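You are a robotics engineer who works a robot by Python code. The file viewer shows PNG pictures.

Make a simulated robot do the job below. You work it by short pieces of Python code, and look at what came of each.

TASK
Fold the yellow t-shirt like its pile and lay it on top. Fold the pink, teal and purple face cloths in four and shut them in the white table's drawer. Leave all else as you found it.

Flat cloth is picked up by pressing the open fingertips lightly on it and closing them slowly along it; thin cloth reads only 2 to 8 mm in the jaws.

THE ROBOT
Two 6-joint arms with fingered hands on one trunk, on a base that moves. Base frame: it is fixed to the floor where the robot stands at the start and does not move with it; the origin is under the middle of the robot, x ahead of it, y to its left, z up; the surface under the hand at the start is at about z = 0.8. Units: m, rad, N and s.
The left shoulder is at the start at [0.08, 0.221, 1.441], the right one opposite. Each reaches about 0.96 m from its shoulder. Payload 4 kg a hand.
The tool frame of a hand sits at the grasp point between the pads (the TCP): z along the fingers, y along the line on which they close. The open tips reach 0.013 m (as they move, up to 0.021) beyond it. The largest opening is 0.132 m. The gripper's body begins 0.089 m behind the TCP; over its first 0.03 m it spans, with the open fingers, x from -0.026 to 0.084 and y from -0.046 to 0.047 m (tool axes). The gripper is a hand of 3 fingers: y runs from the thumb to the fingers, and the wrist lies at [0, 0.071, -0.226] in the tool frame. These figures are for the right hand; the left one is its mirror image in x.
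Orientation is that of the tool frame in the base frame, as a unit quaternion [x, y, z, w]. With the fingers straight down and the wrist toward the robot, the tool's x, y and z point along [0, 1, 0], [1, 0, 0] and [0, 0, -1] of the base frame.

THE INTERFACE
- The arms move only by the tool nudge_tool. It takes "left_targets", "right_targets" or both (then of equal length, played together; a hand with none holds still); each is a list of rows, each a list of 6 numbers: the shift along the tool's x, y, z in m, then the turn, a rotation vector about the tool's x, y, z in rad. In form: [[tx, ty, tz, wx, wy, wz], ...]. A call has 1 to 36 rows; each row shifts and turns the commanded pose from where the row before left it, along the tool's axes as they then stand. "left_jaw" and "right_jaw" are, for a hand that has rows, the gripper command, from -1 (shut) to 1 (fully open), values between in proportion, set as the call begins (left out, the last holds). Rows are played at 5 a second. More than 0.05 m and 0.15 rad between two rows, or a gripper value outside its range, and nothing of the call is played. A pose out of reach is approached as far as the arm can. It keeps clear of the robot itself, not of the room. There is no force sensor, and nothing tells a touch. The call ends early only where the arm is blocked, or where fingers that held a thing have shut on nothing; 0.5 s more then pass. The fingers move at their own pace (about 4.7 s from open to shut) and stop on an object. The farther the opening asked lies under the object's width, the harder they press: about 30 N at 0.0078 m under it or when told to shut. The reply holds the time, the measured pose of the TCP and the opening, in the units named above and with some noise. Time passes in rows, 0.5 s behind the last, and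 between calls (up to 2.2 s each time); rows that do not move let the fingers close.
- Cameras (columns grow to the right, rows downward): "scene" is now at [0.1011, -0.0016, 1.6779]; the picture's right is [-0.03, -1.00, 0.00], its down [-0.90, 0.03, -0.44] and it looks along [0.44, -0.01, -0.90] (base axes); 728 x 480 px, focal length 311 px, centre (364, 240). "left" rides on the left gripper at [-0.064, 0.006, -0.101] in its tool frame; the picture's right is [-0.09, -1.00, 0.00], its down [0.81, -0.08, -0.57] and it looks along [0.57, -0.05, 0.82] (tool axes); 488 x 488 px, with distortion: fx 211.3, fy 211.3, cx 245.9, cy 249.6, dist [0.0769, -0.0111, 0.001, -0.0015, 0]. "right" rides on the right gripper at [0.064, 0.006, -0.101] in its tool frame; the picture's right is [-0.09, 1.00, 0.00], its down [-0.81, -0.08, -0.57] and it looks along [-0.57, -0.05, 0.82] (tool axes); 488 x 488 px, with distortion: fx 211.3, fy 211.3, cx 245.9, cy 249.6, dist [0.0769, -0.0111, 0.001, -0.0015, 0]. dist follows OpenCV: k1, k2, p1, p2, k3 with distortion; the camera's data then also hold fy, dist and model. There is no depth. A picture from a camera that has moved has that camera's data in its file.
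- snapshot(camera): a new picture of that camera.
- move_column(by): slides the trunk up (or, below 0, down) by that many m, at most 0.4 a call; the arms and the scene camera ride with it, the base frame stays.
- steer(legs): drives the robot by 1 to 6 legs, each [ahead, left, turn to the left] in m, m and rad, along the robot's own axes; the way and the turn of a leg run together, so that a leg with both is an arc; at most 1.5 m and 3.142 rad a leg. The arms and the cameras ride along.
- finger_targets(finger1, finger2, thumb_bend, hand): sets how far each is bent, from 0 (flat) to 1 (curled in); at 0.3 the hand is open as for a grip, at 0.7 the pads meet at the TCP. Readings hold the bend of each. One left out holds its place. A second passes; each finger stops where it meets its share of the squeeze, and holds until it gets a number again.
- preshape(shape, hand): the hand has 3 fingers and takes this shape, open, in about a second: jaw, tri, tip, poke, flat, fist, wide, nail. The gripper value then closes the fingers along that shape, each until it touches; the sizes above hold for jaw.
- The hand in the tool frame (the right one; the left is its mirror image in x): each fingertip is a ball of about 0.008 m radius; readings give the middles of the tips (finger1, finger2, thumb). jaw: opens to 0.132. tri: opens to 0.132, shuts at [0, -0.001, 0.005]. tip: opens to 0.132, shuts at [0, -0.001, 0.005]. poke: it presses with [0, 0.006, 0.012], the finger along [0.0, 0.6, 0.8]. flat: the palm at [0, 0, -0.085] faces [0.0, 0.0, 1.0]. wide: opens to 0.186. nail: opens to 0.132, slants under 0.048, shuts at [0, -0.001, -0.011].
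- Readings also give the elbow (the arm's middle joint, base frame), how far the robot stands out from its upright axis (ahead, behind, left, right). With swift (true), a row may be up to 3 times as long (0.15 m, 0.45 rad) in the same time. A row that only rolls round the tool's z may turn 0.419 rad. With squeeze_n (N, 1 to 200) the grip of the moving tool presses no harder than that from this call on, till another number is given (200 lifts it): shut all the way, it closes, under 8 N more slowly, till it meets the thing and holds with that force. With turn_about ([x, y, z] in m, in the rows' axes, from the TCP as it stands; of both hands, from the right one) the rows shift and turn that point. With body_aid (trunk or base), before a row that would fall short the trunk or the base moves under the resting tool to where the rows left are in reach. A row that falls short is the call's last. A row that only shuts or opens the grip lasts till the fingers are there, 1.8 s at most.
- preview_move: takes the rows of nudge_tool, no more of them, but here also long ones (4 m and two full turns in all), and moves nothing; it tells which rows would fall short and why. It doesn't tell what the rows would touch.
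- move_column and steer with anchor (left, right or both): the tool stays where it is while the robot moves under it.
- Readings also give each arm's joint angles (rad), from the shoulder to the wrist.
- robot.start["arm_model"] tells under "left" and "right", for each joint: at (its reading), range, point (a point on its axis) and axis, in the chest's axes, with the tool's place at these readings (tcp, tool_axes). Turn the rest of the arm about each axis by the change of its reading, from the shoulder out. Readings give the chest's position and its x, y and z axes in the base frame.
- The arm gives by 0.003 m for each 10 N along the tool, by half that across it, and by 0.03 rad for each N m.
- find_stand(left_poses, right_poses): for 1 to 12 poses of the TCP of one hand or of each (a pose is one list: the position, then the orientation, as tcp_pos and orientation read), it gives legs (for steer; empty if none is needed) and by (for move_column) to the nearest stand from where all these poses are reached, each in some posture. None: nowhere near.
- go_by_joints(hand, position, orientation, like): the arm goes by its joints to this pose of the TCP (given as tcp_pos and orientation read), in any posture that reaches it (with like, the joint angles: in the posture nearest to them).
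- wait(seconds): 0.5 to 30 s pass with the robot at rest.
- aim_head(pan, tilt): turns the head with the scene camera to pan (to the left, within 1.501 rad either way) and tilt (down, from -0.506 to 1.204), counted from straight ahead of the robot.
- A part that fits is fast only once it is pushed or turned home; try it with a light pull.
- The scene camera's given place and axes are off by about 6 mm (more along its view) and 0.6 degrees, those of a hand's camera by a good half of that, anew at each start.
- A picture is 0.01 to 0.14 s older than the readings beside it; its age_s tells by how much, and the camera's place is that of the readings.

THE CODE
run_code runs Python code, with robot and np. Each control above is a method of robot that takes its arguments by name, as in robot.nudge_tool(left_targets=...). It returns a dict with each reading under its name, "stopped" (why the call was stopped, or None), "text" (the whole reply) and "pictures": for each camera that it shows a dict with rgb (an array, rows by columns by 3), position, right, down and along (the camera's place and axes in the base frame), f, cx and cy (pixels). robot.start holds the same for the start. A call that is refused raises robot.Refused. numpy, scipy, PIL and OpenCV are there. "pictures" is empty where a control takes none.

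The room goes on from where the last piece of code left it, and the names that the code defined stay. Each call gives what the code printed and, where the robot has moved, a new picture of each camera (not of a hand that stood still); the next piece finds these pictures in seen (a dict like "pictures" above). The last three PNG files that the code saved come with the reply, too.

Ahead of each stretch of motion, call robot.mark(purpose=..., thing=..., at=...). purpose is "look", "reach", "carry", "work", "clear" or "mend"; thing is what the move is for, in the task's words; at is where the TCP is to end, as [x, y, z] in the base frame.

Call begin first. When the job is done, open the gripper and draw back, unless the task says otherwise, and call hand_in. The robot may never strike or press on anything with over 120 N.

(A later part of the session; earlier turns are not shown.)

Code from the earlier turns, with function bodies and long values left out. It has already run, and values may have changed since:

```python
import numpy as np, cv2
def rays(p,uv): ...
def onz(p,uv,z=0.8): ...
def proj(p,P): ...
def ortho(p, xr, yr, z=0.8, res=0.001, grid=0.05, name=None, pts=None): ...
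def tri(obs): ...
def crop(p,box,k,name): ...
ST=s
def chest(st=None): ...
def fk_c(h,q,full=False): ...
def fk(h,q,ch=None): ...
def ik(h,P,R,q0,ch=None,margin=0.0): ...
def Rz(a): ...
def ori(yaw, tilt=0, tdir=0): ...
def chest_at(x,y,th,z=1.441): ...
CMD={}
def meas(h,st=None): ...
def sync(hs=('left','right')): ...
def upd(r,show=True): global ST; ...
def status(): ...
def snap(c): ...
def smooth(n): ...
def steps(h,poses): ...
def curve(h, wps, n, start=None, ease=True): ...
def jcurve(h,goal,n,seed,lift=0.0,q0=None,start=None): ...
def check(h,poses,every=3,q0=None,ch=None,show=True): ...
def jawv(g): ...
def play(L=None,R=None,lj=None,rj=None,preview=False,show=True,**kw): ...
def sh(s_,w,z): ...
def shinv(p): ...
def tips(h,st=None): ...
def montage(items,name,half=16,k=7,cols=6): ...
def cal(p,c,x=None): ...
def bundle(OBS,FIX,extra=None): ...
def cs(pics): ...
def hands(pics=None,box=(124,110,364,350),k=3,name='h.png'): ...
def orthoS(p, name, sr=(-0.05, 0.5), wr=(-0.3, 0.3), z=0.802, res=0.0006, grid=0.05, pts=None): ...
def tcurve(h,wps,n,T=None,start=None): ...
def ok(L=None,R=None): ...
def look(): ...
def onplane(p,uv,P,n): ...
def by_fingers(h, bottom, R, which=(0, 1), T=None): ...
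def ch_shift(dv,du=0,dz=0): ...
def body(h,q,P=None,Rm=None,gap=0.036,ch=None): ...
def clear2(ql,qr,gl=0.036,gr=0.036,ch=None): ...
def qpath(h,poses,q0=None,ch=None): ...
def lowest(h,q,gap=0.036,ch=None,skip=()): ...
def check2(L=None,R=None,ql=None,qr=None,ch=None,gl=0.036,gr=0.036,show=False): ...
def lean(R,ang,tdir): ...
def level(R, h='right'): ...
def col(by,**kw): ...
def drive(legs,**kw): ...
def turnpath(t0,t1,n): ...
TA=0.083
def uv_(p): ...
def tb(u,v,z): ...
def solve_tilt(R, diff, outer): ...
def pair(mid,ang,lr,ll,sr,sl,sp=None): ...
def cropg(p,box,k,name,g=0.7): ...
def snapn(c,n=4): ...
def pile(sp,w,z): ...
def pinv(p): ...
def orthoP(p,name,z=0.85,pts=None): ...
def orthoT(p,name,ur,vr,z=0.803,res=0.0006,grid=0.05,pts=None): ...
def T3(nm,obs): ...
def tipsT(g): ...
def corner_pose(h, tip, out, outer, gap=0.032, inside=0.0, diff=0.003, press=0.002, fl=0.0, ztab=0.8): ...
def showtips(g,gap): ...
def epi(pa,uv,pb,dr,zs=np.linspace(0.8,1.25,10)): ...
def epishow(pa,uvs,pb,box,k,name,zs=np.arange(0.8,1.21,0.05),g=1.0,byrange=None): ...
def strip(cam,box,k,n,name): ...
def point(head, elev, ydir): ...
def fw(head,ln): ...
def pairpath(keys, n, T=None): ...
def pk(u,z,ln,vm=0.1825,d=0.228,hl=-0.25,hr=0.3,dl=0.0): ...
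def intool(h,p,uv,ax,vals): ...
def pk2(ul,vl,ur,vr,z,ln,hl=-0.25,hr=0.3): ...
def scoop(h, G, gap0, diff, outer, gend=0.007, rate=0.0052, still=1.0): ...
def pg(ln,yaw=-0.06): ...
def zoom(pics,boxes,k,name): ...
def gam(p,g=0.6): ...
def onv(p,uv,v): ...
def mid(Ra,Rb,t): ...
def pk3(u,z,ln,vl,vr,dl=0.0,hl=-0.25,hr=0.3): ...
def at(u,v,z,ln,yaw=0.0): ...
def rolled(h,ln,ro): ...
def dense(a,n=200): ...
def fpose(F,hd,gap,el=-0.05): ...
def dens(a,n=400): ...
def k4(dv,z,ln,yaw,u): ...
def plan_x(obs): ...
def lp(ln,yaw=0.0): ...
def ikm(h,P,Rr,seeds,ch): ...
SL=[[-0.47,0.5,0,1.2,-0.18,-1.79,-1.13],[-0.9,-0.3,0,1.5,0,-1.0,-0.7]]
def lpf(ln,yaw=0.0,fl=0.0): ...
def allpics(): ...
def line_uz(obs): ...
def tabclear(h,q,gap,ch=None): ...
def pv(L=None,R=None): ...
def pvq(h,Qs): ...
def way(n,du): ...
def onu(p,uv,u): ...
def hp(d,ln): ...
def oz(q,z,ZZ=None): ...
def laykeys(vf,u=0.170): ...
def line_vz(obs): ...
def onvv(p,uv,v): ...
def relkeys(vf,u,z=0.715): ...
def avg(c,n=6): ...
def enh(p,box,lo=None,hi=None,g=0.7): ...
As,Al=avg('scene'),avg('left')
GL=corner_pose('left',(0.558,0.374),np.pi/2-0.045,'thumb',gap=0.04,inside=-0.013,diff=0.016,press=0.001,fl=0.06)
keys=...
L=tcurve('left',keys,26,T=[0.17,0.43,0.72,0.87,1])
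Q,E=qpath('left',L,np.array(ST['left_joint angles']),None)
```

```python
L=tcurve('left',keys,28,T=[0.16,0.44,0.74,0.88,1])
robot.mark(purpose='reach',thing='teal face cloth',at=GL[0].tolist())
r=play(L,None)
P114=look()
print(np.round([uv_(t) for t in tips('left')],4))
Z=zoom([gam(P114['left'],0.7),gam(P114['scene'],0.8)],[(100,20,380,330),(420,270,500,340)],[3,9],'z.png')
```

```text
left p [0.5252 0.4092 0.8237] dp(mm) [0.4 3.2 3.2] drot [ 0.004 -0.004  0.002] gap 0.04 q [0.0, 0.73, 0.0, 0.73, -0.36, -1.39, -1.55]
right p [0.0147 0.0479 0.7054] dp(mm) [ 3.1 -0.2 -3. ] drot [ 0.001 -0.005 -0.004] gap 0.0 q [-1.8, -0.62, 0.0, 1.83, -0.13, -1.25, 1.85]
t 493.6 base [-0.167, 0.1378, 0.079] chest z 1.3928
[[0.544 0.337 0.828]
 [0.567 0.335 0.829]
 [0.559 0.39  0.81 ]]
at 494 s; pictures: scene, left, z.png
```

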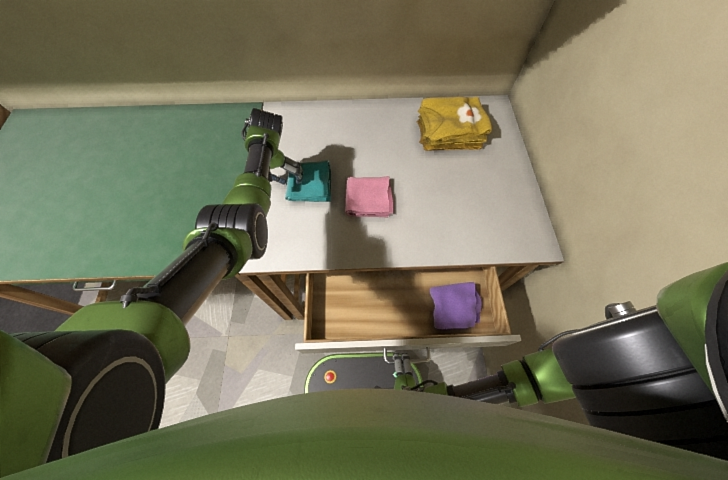

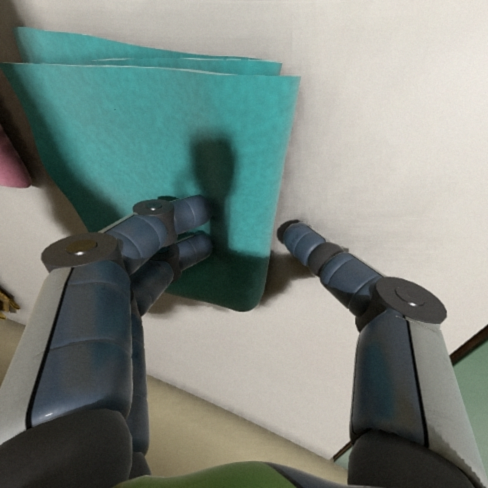

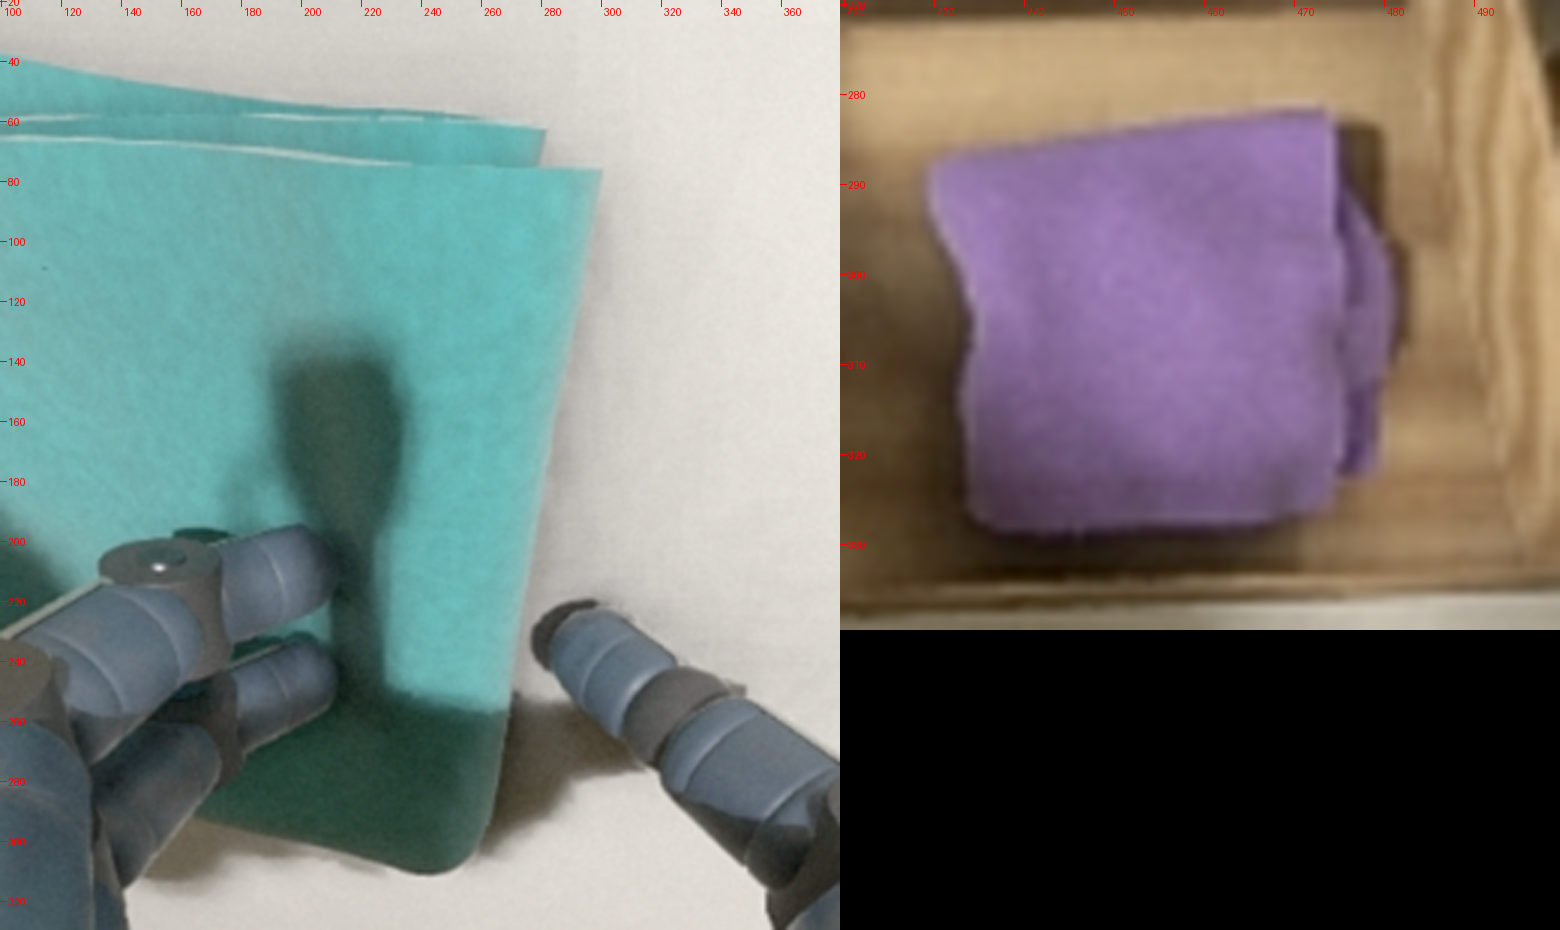

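```python
G2=(GL[0]+Rz(TA)@np.array([0,-0.002,0]),GL[1])
rows=scoop('left',G2,0.04,0.015,'thumb',gend=0.014);rows+=[rows[-1]]*3
pl,Rl=rows[-1]
up=curve('left',[(pl+Rz(TA)@np.array([0,-0.006,0.04]),Rl)],4,start=rows[-1])
pv(rows+up,None)
r=play(rows,None,lj=0.0)
robot.mark(purpose='carry',thing='teal face cloth',at=tb(0.168,0.06,0.715).tolist())
r=play(up,None)
P115=look()
print(ST['left_fingertips'])
Z=zoom([gam(P115['left'],0.8)],[(100,20,400,340)],[3],'z.png')
```

```text
['every row is in reach']
left p [0.526  0.3925 0.8208] dp(mm) [0.6 1.2 1.9] drot [-0.002 -0.001  0.005] gap 0.005 q [0.06, 0.76, 0.0, 0.64, -0.13, -1.32, -1.64]
right p [0.0147 0.0479 0.7054] dp(mm) [ 3.1 -0.2 -3. ] drot [ 0.001 -0.005 -0.004] gap 0.0 q [-1.81, -0.62, 0.0, 1.84, -0.13, -1.25, 1.85]
t 495.7 base [-0.167, 0.1377, 0.079] chest z 1.3927
left p [0.5249 0.3862 0.8588] dp(mm) [-1.   0.9 -0.1] drot [-0.002  0.001  0.004] gap 0.0047 q [0.05, 0.71, 0.0, 0.84, -0.13, -1.48, -1.65]
right p [0.0147 0.048  0.7054] dp(mm) [ 3.1 -0.1 -3. ] drot [ 0.001 -0.005 -0.004] gap 0.0 q [-1.81, -0.62, 0.0, 1.84, -0.13, -1.25, 1.85]
t 497.6 base [-0.167, 0.1378, 0.079] chest z 1.3927
[[-0.0119, 0.0103, 0.0061], [0.012, 0.0098, 0.0063], [-0.0002, -0.0112, 0.0029]]
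at 498 s; pictures: scene, left, z.png
```

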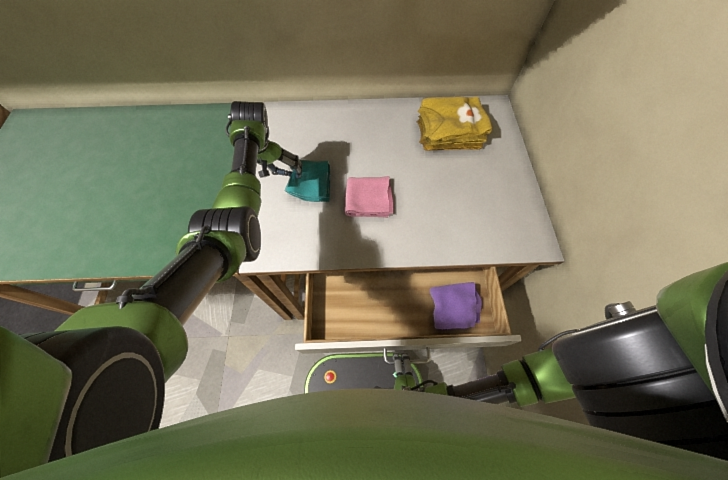

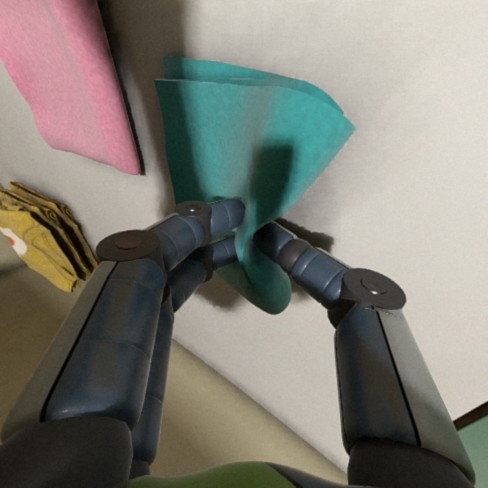

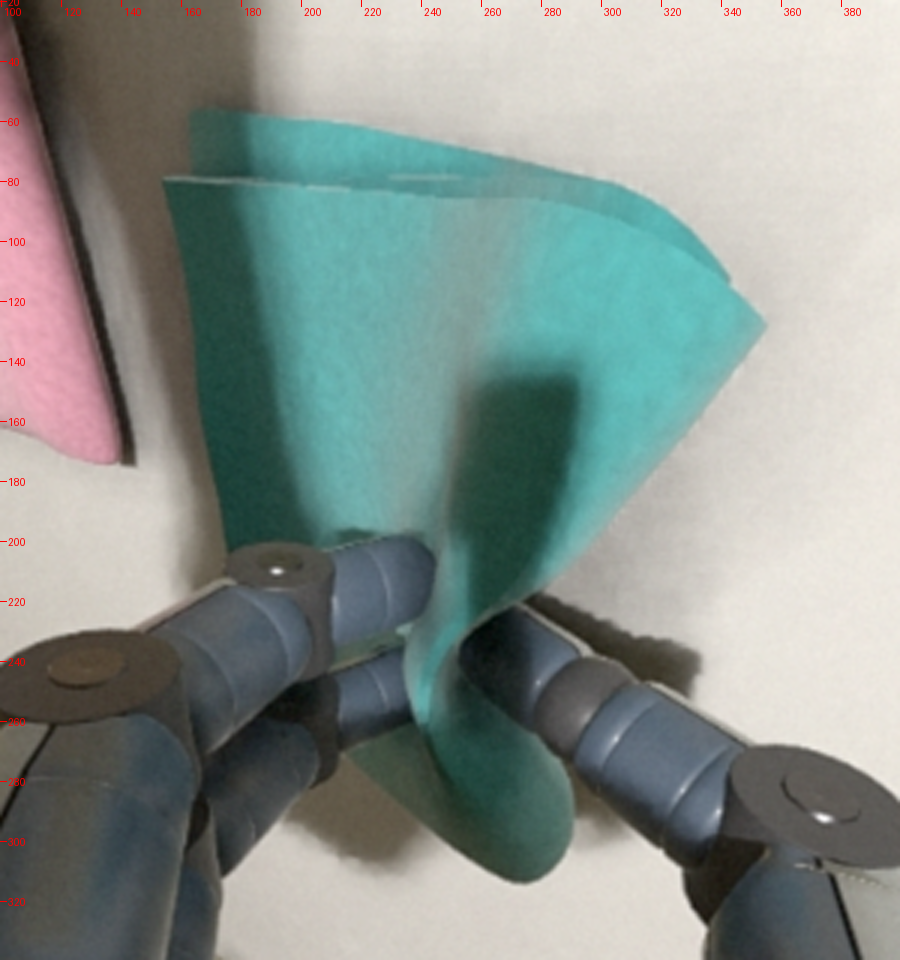

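```python
K0=(tb(0.168,-0.012,0.885),lp(0.72,0.08))
keys=[(tb(0.525,0.335,0.925),lp(0.72,0.2)),(tb(0.37,0.30,0.952),lp(0.92,0.5)),(tb(0.205,0.12,0.935),lp(0.88,0.4)),K0]
L=tcurve('left',keys,26,T=[0.2,0.45,0.76,1])
check2(L,None,gl=0.005,gr=0.0);pv(L,None)
print(np.linalg.norm(steps('left',L)[:,:3],axis=1).round(3))
```

```text
left err 0.0mm@9 dq 0.16 margin 0.04(j5) low (0.844, 'tip') umax 0.603 vmin -0.032 top 1.20 end [-0.89, -0.0, 0.0, 1.93, 0.01, -1.91, -0.6]
clearance (0.131, 'cam', 'wrist') @ 24
['every row is in reach']
[0.003 0.009 0.015 0.017 0.016 0.014 0.017 0.025 0.031 0.033 0.032 0.029
 0.03  0.035 0.038 0.039 0.038 0.035 0.03  0.027 0.027 0.027 0.027 0.022
 0.013 0.004]
at 498 s; pictures: scene
```

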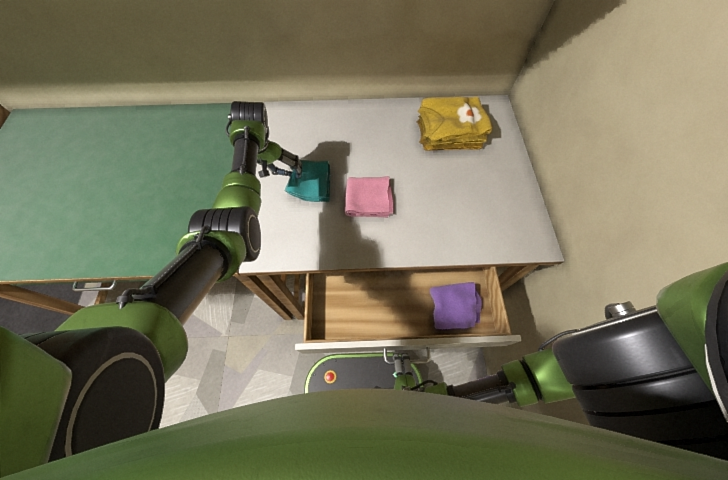

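```python
r=play(L,None)
P116=look()
Z=zoom([gam(P116['scene'],0.7),gam(P116['left'],0.7),gam(P116['right'],0.7)],[(380,250,500,350),(150,30,450,330),(330,0,488,300)],[6,2,2],'z.png')
```

```text
left p [0.1675 0.0016 0.8859] dp(mm) [-0.9 -0.4  0.9] drot [-0.    -0.001  0.004] gap 0.005 q [-0.9, -0.01, 0.0, 1.94, 0.01, -1.91, -0.58]
right p [0.0145 0.0479 0.7054] dp(mm) [ 2.9 -0.2 -3. ] drot [ 0.001 -0.005 -0.004] gap 0.0 q [-1.8, -0.62, 0.0, 1.84, -0.13, -1.25, 1.84]
t 503.2 base [-0.167, 0.1378, 0.079] chest z 1.3927
at 504 s; pictures: scene, left, z.png
```

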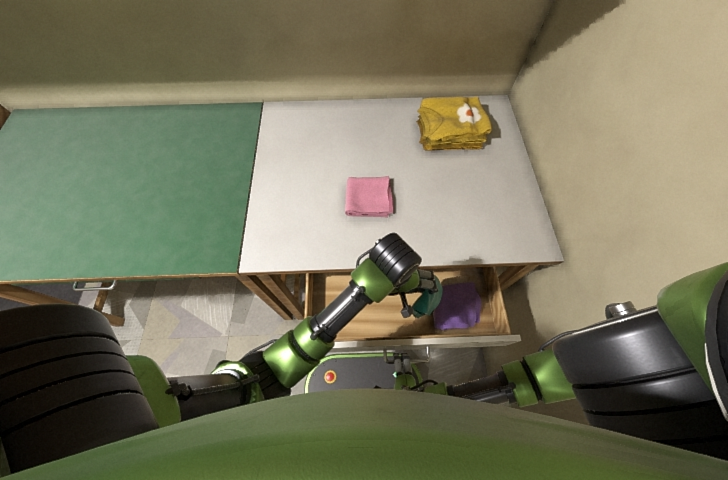

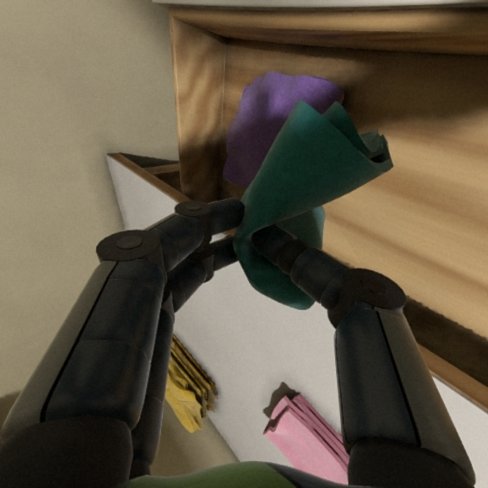

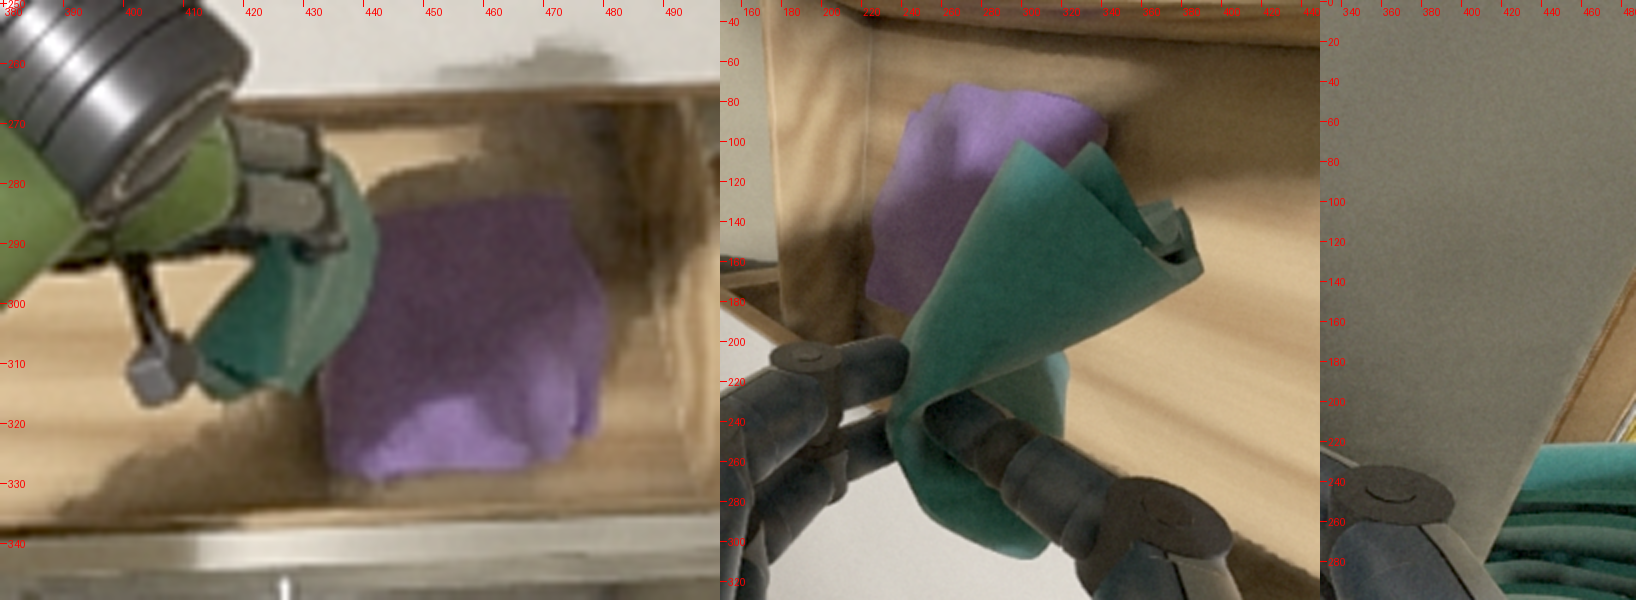

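```python
Ar=avg('right',4);As=avg('scene',4);Al=avg('left',4)
br,bs,bl=(400,200,488,360),(400,270,450,325),(280,85,410,185)
Z=zoom([enh(Ar,br),enh(As,bs),enh(Al,bl)],[br,bs,bl],[5,10,5],'z.png')
print(uv_(np.array(Ar['position'])))
```

```text
[-0.054  0.11   0.774]
at 504 s; pictures: z.png
```

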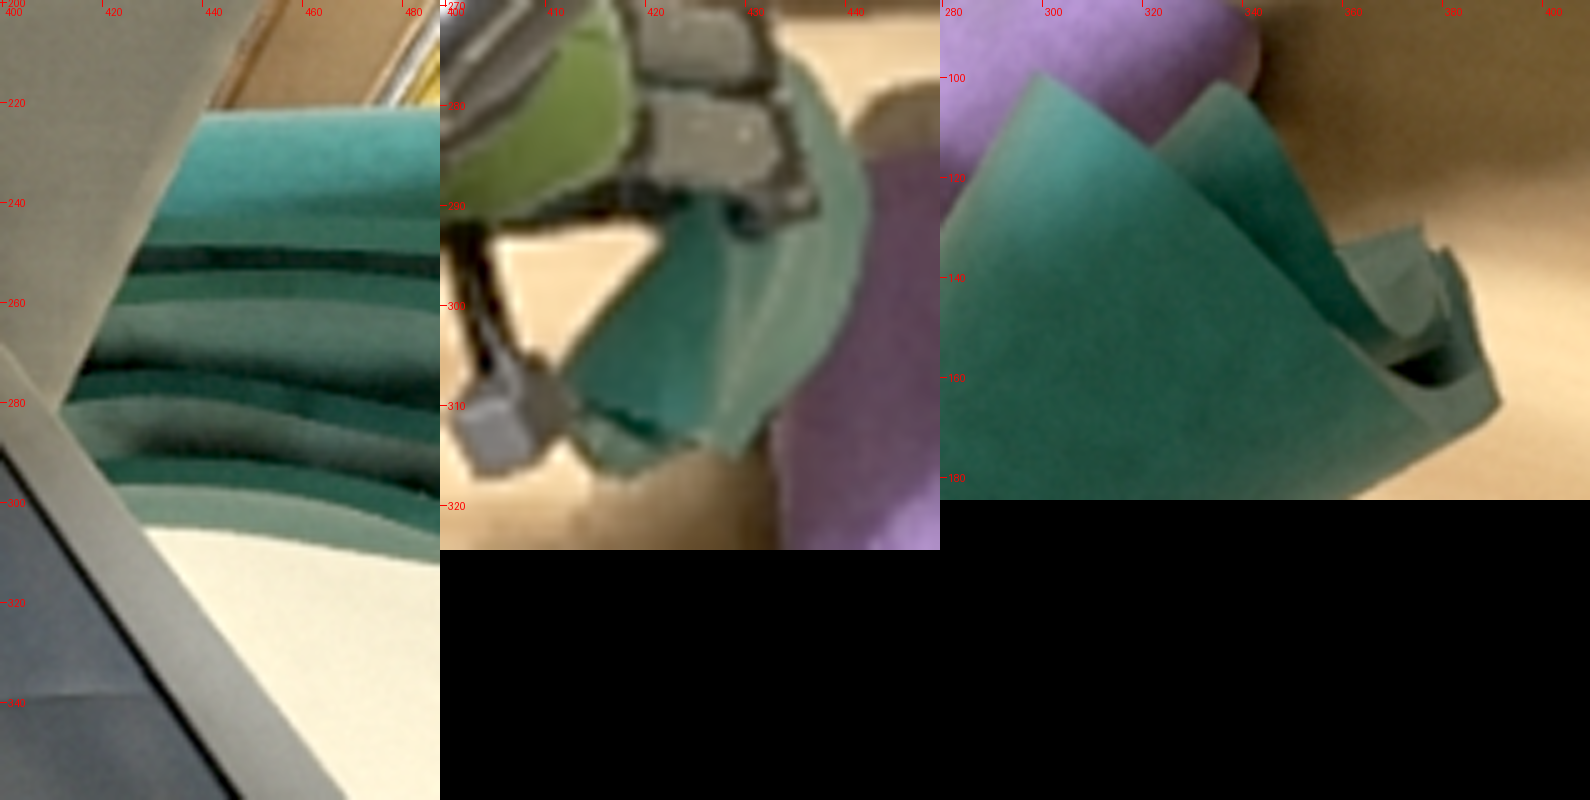

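```python
for q in [(205,116),(140,220),(120,290),(100,385),(110,470),(150,525),(435,110),(435,560)]:
    print(q,[onu(*Z(*q),u)[1:].round(3).tolist() for u in (0.11,0.14,0.2)])
for q in [(1422,226),(1447,250),(1500,402),(1220,82),(1040,74)]:
    print(q,[oz(q,z) for z in (0.85,0.80,0.76)])
print([oz(q,z) for q,z in [((868,200),0.85),((868,200),0.78),((735,455),0.78),((620,475),0.78),((620,475),0.82)]])
```

```text
(205, 116) [[0.035, 0.774], [0.021, 0.774], [-0.007, 0.774]]
(140, 220) [[0.019, 0.773], [0.002, 0.773], [-0.031, 0.772]]
(120, 290) [[0.008, 0.774], [-0.011, 0.774], [-0.048, 0.774]]
(100, 385) [[-0.008, 0.777], [-0.03, 0.777], [-0.073, 0.778]]
(110, 470) [[-0.022, 0.782], [-0.046, 0.783], [-0.095, 0.786]]
(150, 525) [[-0.029, 0.788], [-0.055, 0.791], [-0.106, 0.796]]
(435, 110) [[0.04, 0.791], [0.027, 0.794], [0.002, 0.8]]
(435, 560) [[-0.017, 0.812], [-0.041, 0.819], [-0.088, 0.833]]
(1422, 226) [[0.112, 0.015, 0.85], [0.116, 0.003, 0.8], [0.119, -0.006, 0.76]]
(1447, 250) [[0.113, 0.018, 0.85], [0.117, 0.007, 0.8], [0.121, -0.001, 0.76]]
(1500, 402) [[0.122, 0.027, 0.85], [0.131, 0.021, 0.8], [0.138, 0.016, 0.76]]
(1220, 82) [[0.105, -0.006, 0.85], [0.106, -0.027, 0.8], [0.107, -0.044, 0.76]]
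(1040, 74) [[0.107, -0.024, 0.85], [0.109, -0.053, 0.8], [0.111, -0.076, 0.76]]
[[0.173, -0.066, 0.85], [0.193, -0.085, 0.78], [0.123, -0.038, 0.78], [0.118, -0.006, 0.78], [0.11, 0.001, 0.82]]
at 504 s; pictures: none, as the robot has not moved
```

```python
sync(('left',))
def flipkeys(vf,u=0.168,v0=0.0):
    return [(tb(u,vf+0.085+v0,0.835),lp(-0.3)),(tb(u,vf+0.065,0.79),lp(-0.38)),(tb(u,vf+0.03,0.745),lp(-0.4)),(tb(u,vf,0.717),lp(-0.4))]
for ln,z in [(0.3,0.87),(0.0,0.86),(-0.15,0.85),(-0.3,0.835),(-0.4,0.79),(-0.4,0.717)]:
    print(ln,z,[ikm('left',tb(0.168,v,z),lp(ln),[ST['left_joint angles']],None) for v in (-0.02,0.07,0.22)])
```

```text
0.3 0.87 [([-0.99, 0.17, 0.0, 1.63, -0.23, -2.01, -0.67], np.float64(0.05)), ([-0.86, -0.05, 0.0, 1.89, -0.27, -2.01, -0.82], np.float64(0.051)), ([-0.53, -0.28, 0.0, 2.16, -0.37, -2.01, -1.19], np.float64(0.023))]
0.0 0.86 [([-1.05, 0.47, 0.0, 1.05, -0.38, -2.01, -0.65], np.float64(0.091)), ([-0.93, 0.05, 0.0, 1.66, -0.47, -2.01, -0.85], np.float64(0.097)), ([-0.65, -0.24, 0.0, 2.03, -0.6, -2.01, -1.17], np.float64(0.061))]
-0.15 0.85 [([-1.11, 1.02, 0.0, 0.03, -0.35, -1.95, -0.43], np.float64(0.059)), ([-0.95, 0.15, 0.0, 1.46, -0.56, -2.01, -0.86], np.float64(0.114)), ([-0.69, -0.2, 0.0, 1.93, -0.71, -2.01, -1.17], np.float64(0.078))]
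-0.3 0.835 [([-1.13, 0.99, 0.0, 0.03, -0.39, -2.01, -0.41], np.float64(0.027)), ([-1.06, 0.92, 0.0, 0.03, -0.45, -2.01, -0.46], np.float64(0.08)), ([-0.73, -0.15, 0.0, 1.79, -0.82, -2.01, -1.16], np.float64(0.092))]
-0.4 0.79 [([-1.15, 0.91, 0.0, 0.1, -0.41, -2.01, -0.39], np.float64(0.009)), ([-1.08, 0.87, 0.0, 0.03, -0.47, -1.99, -0.42], np.float64(0.041)), ([-0.78, -0.06, 0.0, 1.54, -0.84, -2.01, -1.05], np.float64(0.084))]
-0.4 0.717 [([-1.15, 0.77, 0.0, 0.21, -0.4, -1.92, -0.37], np.float64(0.043)), ([-1.08, 0.62, 0.0, 0.39, -0.48, -2.01, -0.46], np.float64(0.002)), ([-0.85, 0.08, 0.0, 1.16, -0.73, -2.01, -0.81], np.float64(0.041))]
at 504 s; pictures: none, as the robot has not moved
```

```python
u=0.167
KT=[(tb(u,0.005,0.817),lp(0.72,0.03)),(tb(u,0.055,0.795),lp(0.70)),(tb(u,0.115,0.78),lp(0.65)),(tb(u,0.168,0.75),lp(0.54)),(tb(u,0.205,0.716),lp(0.42))]
L=curve('left',KT,21)
KR=[(tb(u,0.208,0.724),lp(0.41)),(tb(u,0.215,0.752),lp(0.42)),(tb(u,0.225,0.81),lp(0.55))]
LR=tcurve('left',KR,10,T=[0.36,0.68,1],start=L[-1])
check2(L+LR,None,gl=0.005,gr=0.0);pv(L+LR,None)
def wallclear(q,gap):
    best=(9,'')
    for a in body('left',q,gap=gap):
        x=uv_(a[0])
        for nm,d in (('left',np.hypot(max(0.298-x[1],0),max(x[2]-0.758,0))),('front',np.hypot(max(x[0]-0.074,0.05-x[0],0),max(x[2]-0.772,0)))):
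            if d-a[1]<best[0]: best=(round(float(d-a[1]),3),nm,a[2])
    return best
Q,E=qpath('left',L+LR,np.array(ST['left_joint angles']),None)
print([wallclear(q,0.005 if i<len(L) else 0.03) for i,q in enumerate(Q)][14:])
```

```text
left err 0.0mm@28 dq 0.08 margin 0.11(j5) low (0.699, 'tip') umax 0.225 vmin -0.032 top 0.00 end [-0.35, -0.33, 0.0, 2.05, -0.14, -1.77, -1.24]
clearance (0.124, 'cam', 'wrist') @ 3
['every row is in reach']
[(0.069, 'front', 'cam'), (0.061, 'front', 'cam'), (0.051, 'left', 'finger'), (0.038, 'left', 'finger'), (0.028, 'left', 'finger'), (0.022, 'left', 'finger'), (0.02, 'left', 'finger'), (0.017, 'left', 'finger'), (0.017, 'left', 'finger'), (0.016, 'left', 'finger'), (0.017, 'left', 'finger'), (0.017, 'left', 'finger'), (0.014, 'left', 'finger'), (0.018, 'left', 'finger'), (0.032, 'left', 'finger'), (0.045, 'left', 'finger'), (0.05, 'left', 'tip')]
at 504 s; pictures: scene
```

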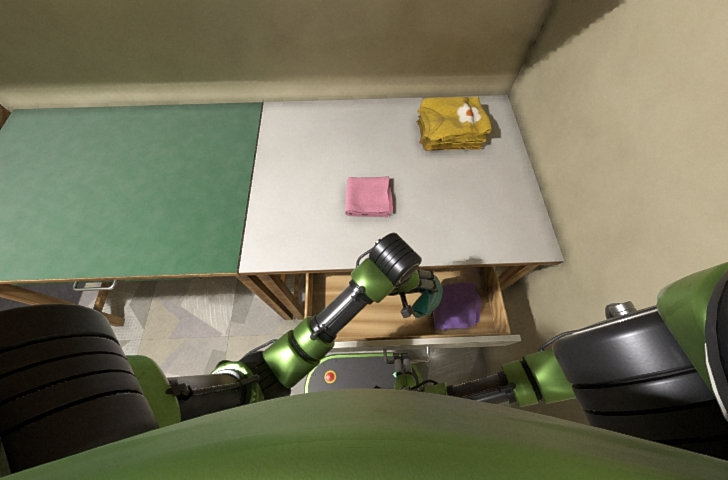

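```python
KT[-1]=(tb(u,0.209,0.716),lp(0.42));KT[-2]=(tb(u,0.171,0.75),lp(0.54))
L=curve('left',KT,21)
robot.mark(purpose='carry',thing='teal face cloth',at=KT[-1][0].tolist())
r=play(L,None)
P117=look()
Z=zoom([gam(P117['scene'],0.7),gam(P117['left'],0.6)],[(290,250,450,350),(50,0,480,330)],[5,2],'z.png')
```

```text
left p [0.1502 0.2226 0.7161] dp(mm) [1.1 0.5 0.1] drot [-0.001 -0.001  0.001] gap 0.005 q [-0.51, -0.27, 0.0, 1.74, -0.24, -1.61, -1.05]
right p [0.0144 0.0479 0.7054] dp(mm) [ 2.8 -0.2 -3. ] drot [ 0.001 -0.005 -0.004] gap 0.0 q [-1.8, -0.62, 0.0, 1.83, -0.13, -1.24, 1.84]
t 508.7 base [-0.167, 0.1377, 0.079] chest z 1.3927
at 509 s; pictures: scene, left, z.png
```

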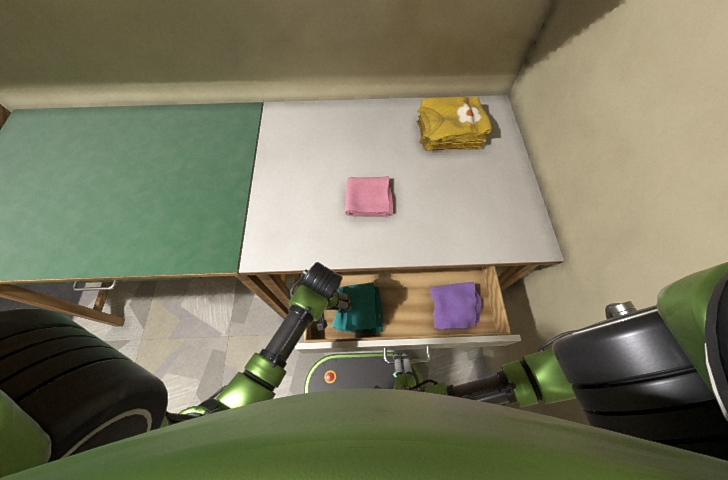

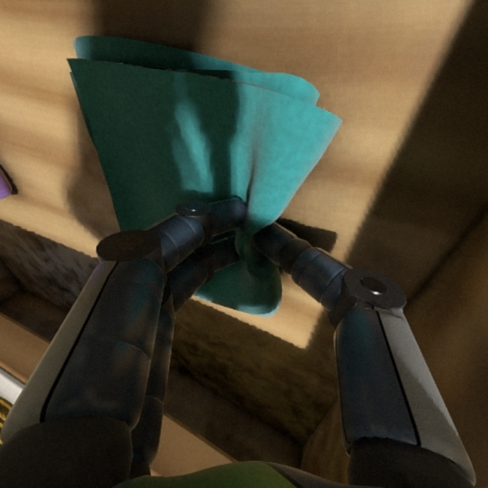

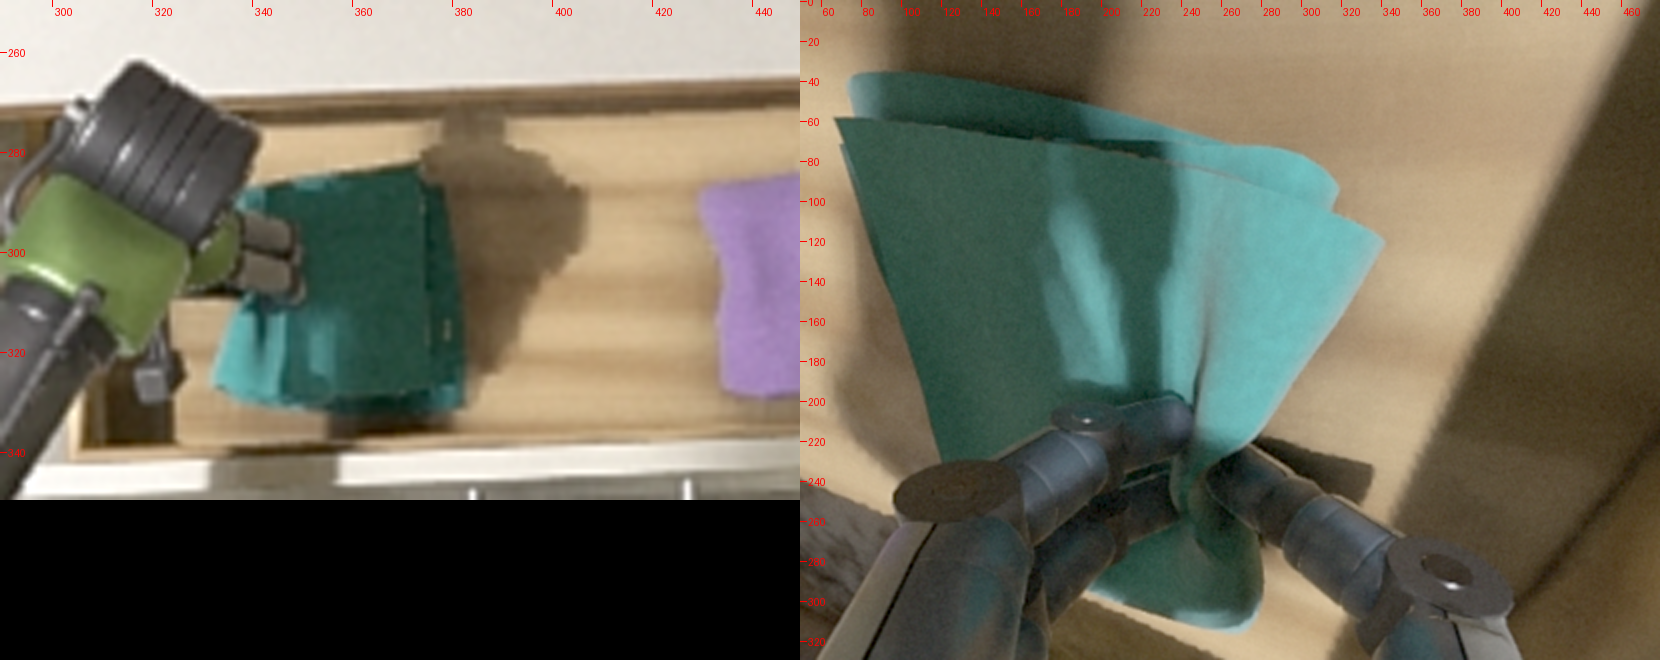

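```python
KR=[(tb(u,0.211,0.723),lp(0.41)),(tb(u,0.216,0.752),lp(0.42)),(tb(u+0.005,0.225,0.815),lp(0.55))]
LR=tcurve('left',KR,11,T=[0.4,0.7,1])
robot.mark(purpose='clear',thing='teal face cloth',at=KR[-1][0].tolist())
r=play(LR,None,lj=0.04)
P118=look()
Z=zoom([gam(P118['scene'],0.7),gam(P118['left'],0.6)],[(290,250,450,350),(50,0,480,330)],[5,2],'z.png')
```

```text
left p [0.1535 0.2393 0.8146] dp(mm) [ 0.7  0.8 -0.4] drot [-0.002  0.005 -0.005] gap 0.0418 q [-0.34, -0.32, 0.0, 2.06, -0.14, -1.78, -1.26]
right p [0.0144 0.0479 0.7054] dp(mm) [ 2.8 -0.2 -3. ] drot [ 0.001 -0.005 -0.004] gap 0.0 q [-1.8, -0.62, 0.0, 1.84, -0.13, -1.24, 1.84]
t 512.4 base [-0.167, 0.1377, 0.079] chest z 1.3927
at 512 s; pictures: scene, left, z.png
```

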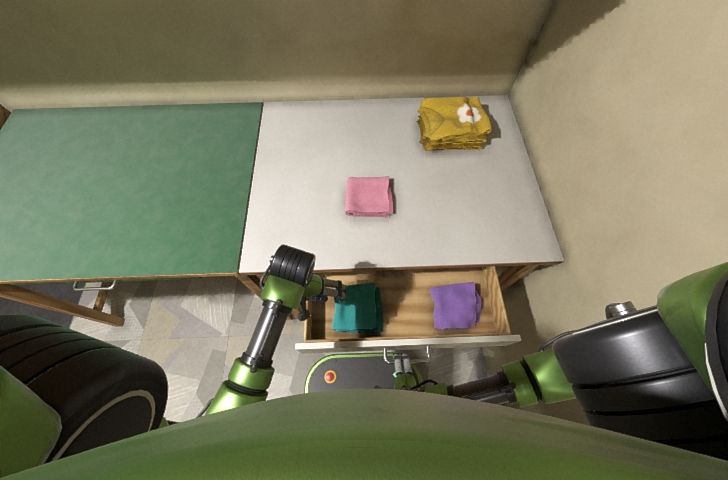

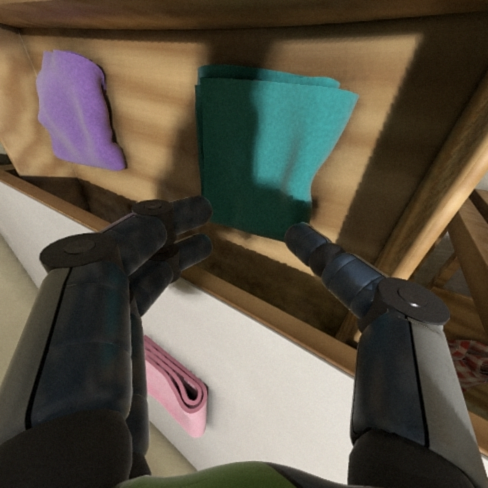

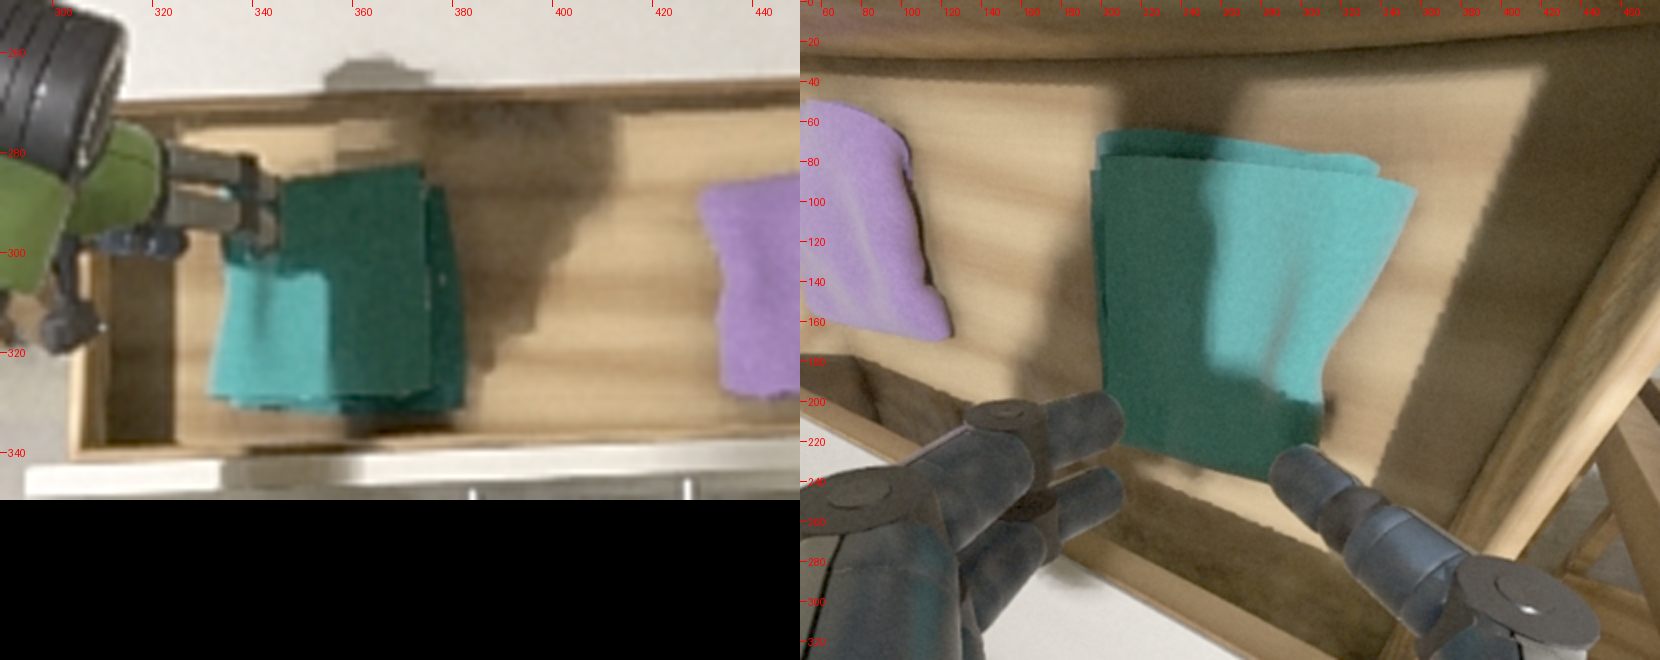

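```python
sync(('left',))
orthoT(P118['scene'],'o.png',(0.05,0.30),(-0.27,0.32),z=0.695,res=0.0004)
GL=corner_pose('left',(0.496,0.184),np.pi/2-0.075,'thumb',gap=0.042,inside=-0.011,diff=0.015,press=0.001,fl=0.0)
keys=[(tb(0.215,0.222,0.868),lp(0.65,0.08)),(tb(0.36,0.205,0.893),lp(0.58,0.05)),(tb(0.478,0.175,0.875),mid(lp(0.58,0.05),GL[1],0.85)),(GL[0]+[0,0.002,0.024],GL[1]),GL]
L=tcurve('left',keys,21,T=[0.18,0.43,0.68,0.85,1])
check2(L,None,gl=0.042,gr=0.0);pv(L,None)
Q,E=qpath('left',L,np.array(ST['left_joint angles']),None);print([tabclear('left',q,0.04)[0] for q in Q])
print(np.linalg.norm(steps('left',L)[:,:3],axis=1).round(3))
Z=zoom([gam(P118['left'],0.8)],[(130,320,230,450)],[7],'z.png')
```

```text
left err 0.0mm@9 dq 0.16 margin 0.02(j5) low (0.791, 'tip') umax 0.553 vmin 0.110 top 0.00 end [-0.34, 0.7, 0.0, 0.77, -0.38, -1.57, -1.28]
clearance (0.195, 'tip', 'finger') @ 0
['every row is in reach']
[0.068, 0.069, 0.066, 0.059, 0.053, 0.051, 0.057, 0.063, 0.065, 0.066, 0.064, 0.06, 0.056, 0.051, 0.042, 0.031, 0.021, 0.012, 0.004, 0.0, -0.001]
[0.004 0.011 0.018 0.022 0.021 0.028 0.035 0.038 0.035 0.031 0.033 0.031
 0.025 0.014 0.012 0.013 0.011 0.009 0.007 0.004 0.001]
at 512 s; pictures: scene, o.png, z.png
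```

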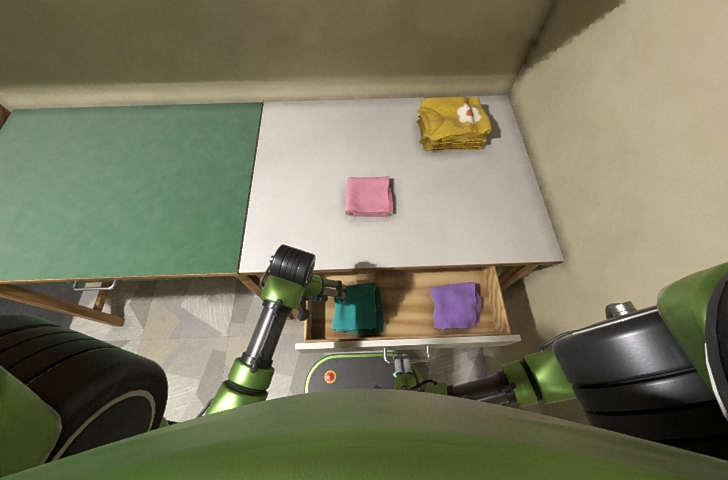

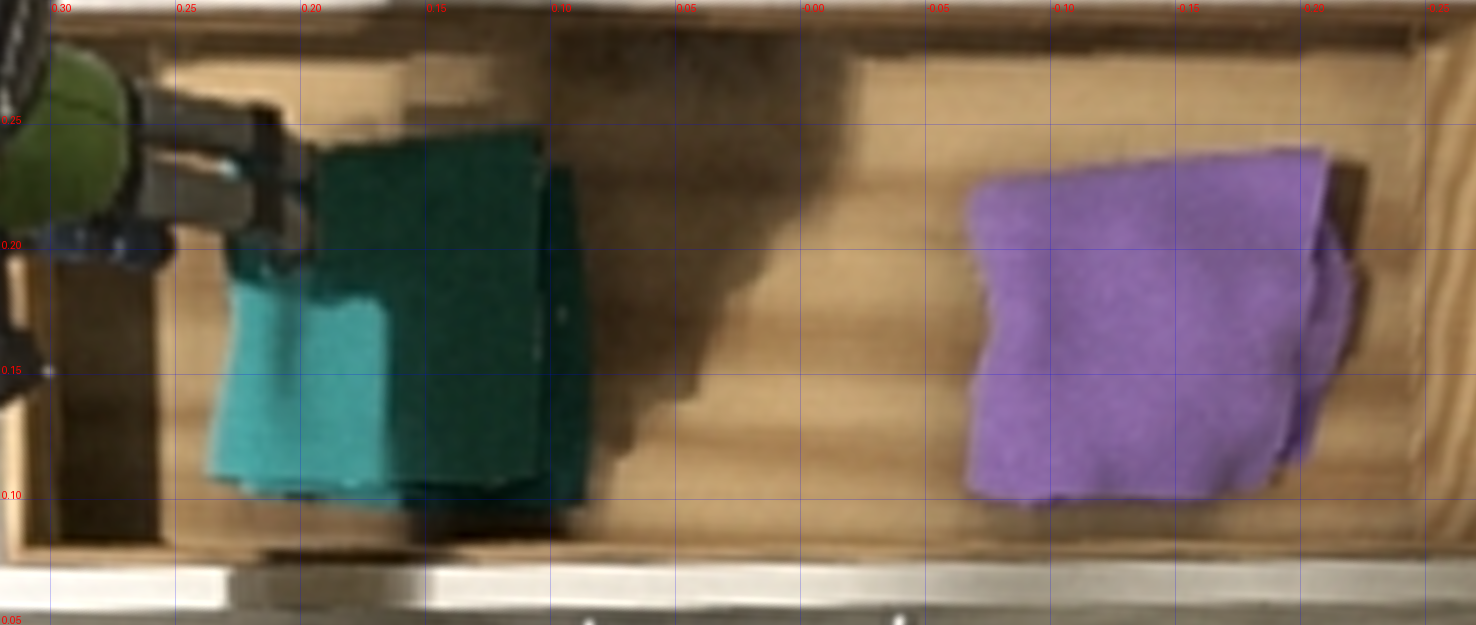

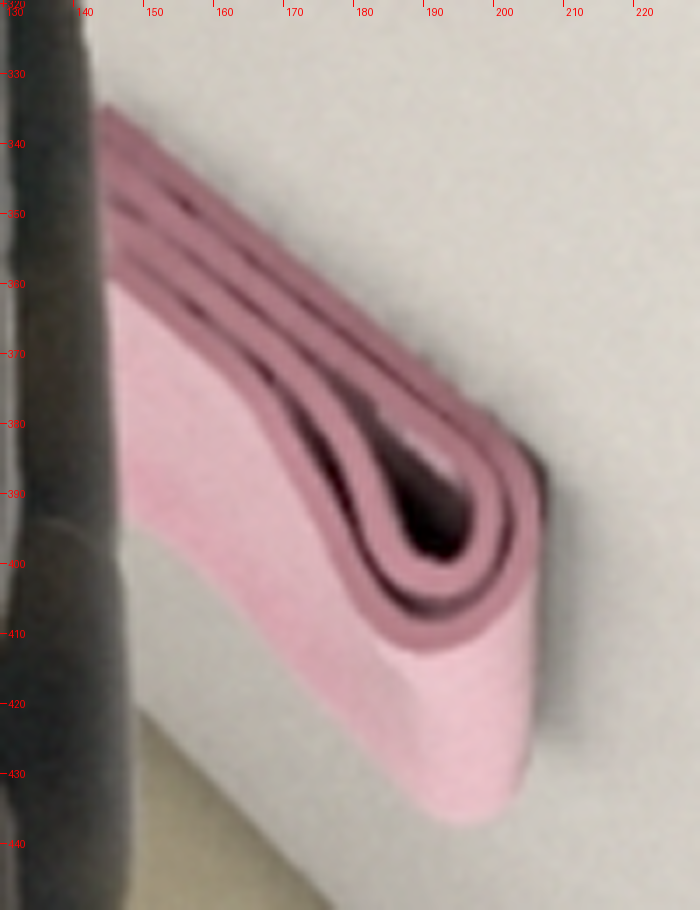

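```python
GL=corner_pose('left',(0.496,0.184),np.pi/2-0.075,'thumb',gap=0.042,inside=-0.010,diff=0.019,press=0.001,fl=0.0)
keys=[(tb(0.215,0.222,0.866),lp(0.68,0.08)),(tb(0.36,0.205,0.893),lp(0.63,0.05)),(tb(0.478,0.175,0.88),mid(lp(0.63,0.05),GL[1],0.85)),(GL[0]+[0,0.002,0.028],GL[1]),GL]
L=tcurve('left',keys,21,T=[0.18,0.43,0.68,0.84,1])
check2(L,None,gl=0.042,gr=0.0);pv(L,None)
robot.mark(purpose='reach',thing='pink face cloth',at=GL[0].tolist())
r=play(L,None)
P119=look()
print(np.round([uv_(t) for t in tips('left')],4))
Z=zoom([gam(P119['left'],0.9),gam(P119['scene'],0.8)],[(100,20,380,330),(320,270,400,340)],[3,9],'z.png')
```

```text
left err 0.0mm@9 dq 0.15 margin 0.05(j5) low (0.79, 'tip') umax 0.554 vmin 0.124 top 0.00 end [-0.31, 0.67, 0.0, 0.81, -0.3, -1.56, -1.32]
clearance (0.195, 'tip', 'finger') @ 0
['every row is in reach']
left p [0.4797 0.2096 0.8243] dp(mm) [0.5 1.4 2.3] drot [ 0.002 -0.002  0.001] gap 0.04 q [-0.31, 0.65, 0.0, 0.88, -0.3, -1.59, -1.33]
right p [0.0143 0.0479 0.7054] dp(mm) [ 2.7 -0.2 -3. ] drot [ 0.001 -0.005 -0.004] gap 0.0 q [-1.81, -0.62, 0.0, 1.83, -0.13, -1.25, 1.85]
t 517.2 base [-0.167, 0.1378, 0.079] chest z 1.3927
[[0.481 0.142 0.83 ]
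 [0.506 0.141 0.83 ]
 [0.497 0.193 0.81 ]]
at 517 s; pictures: scene, left, z.png
```

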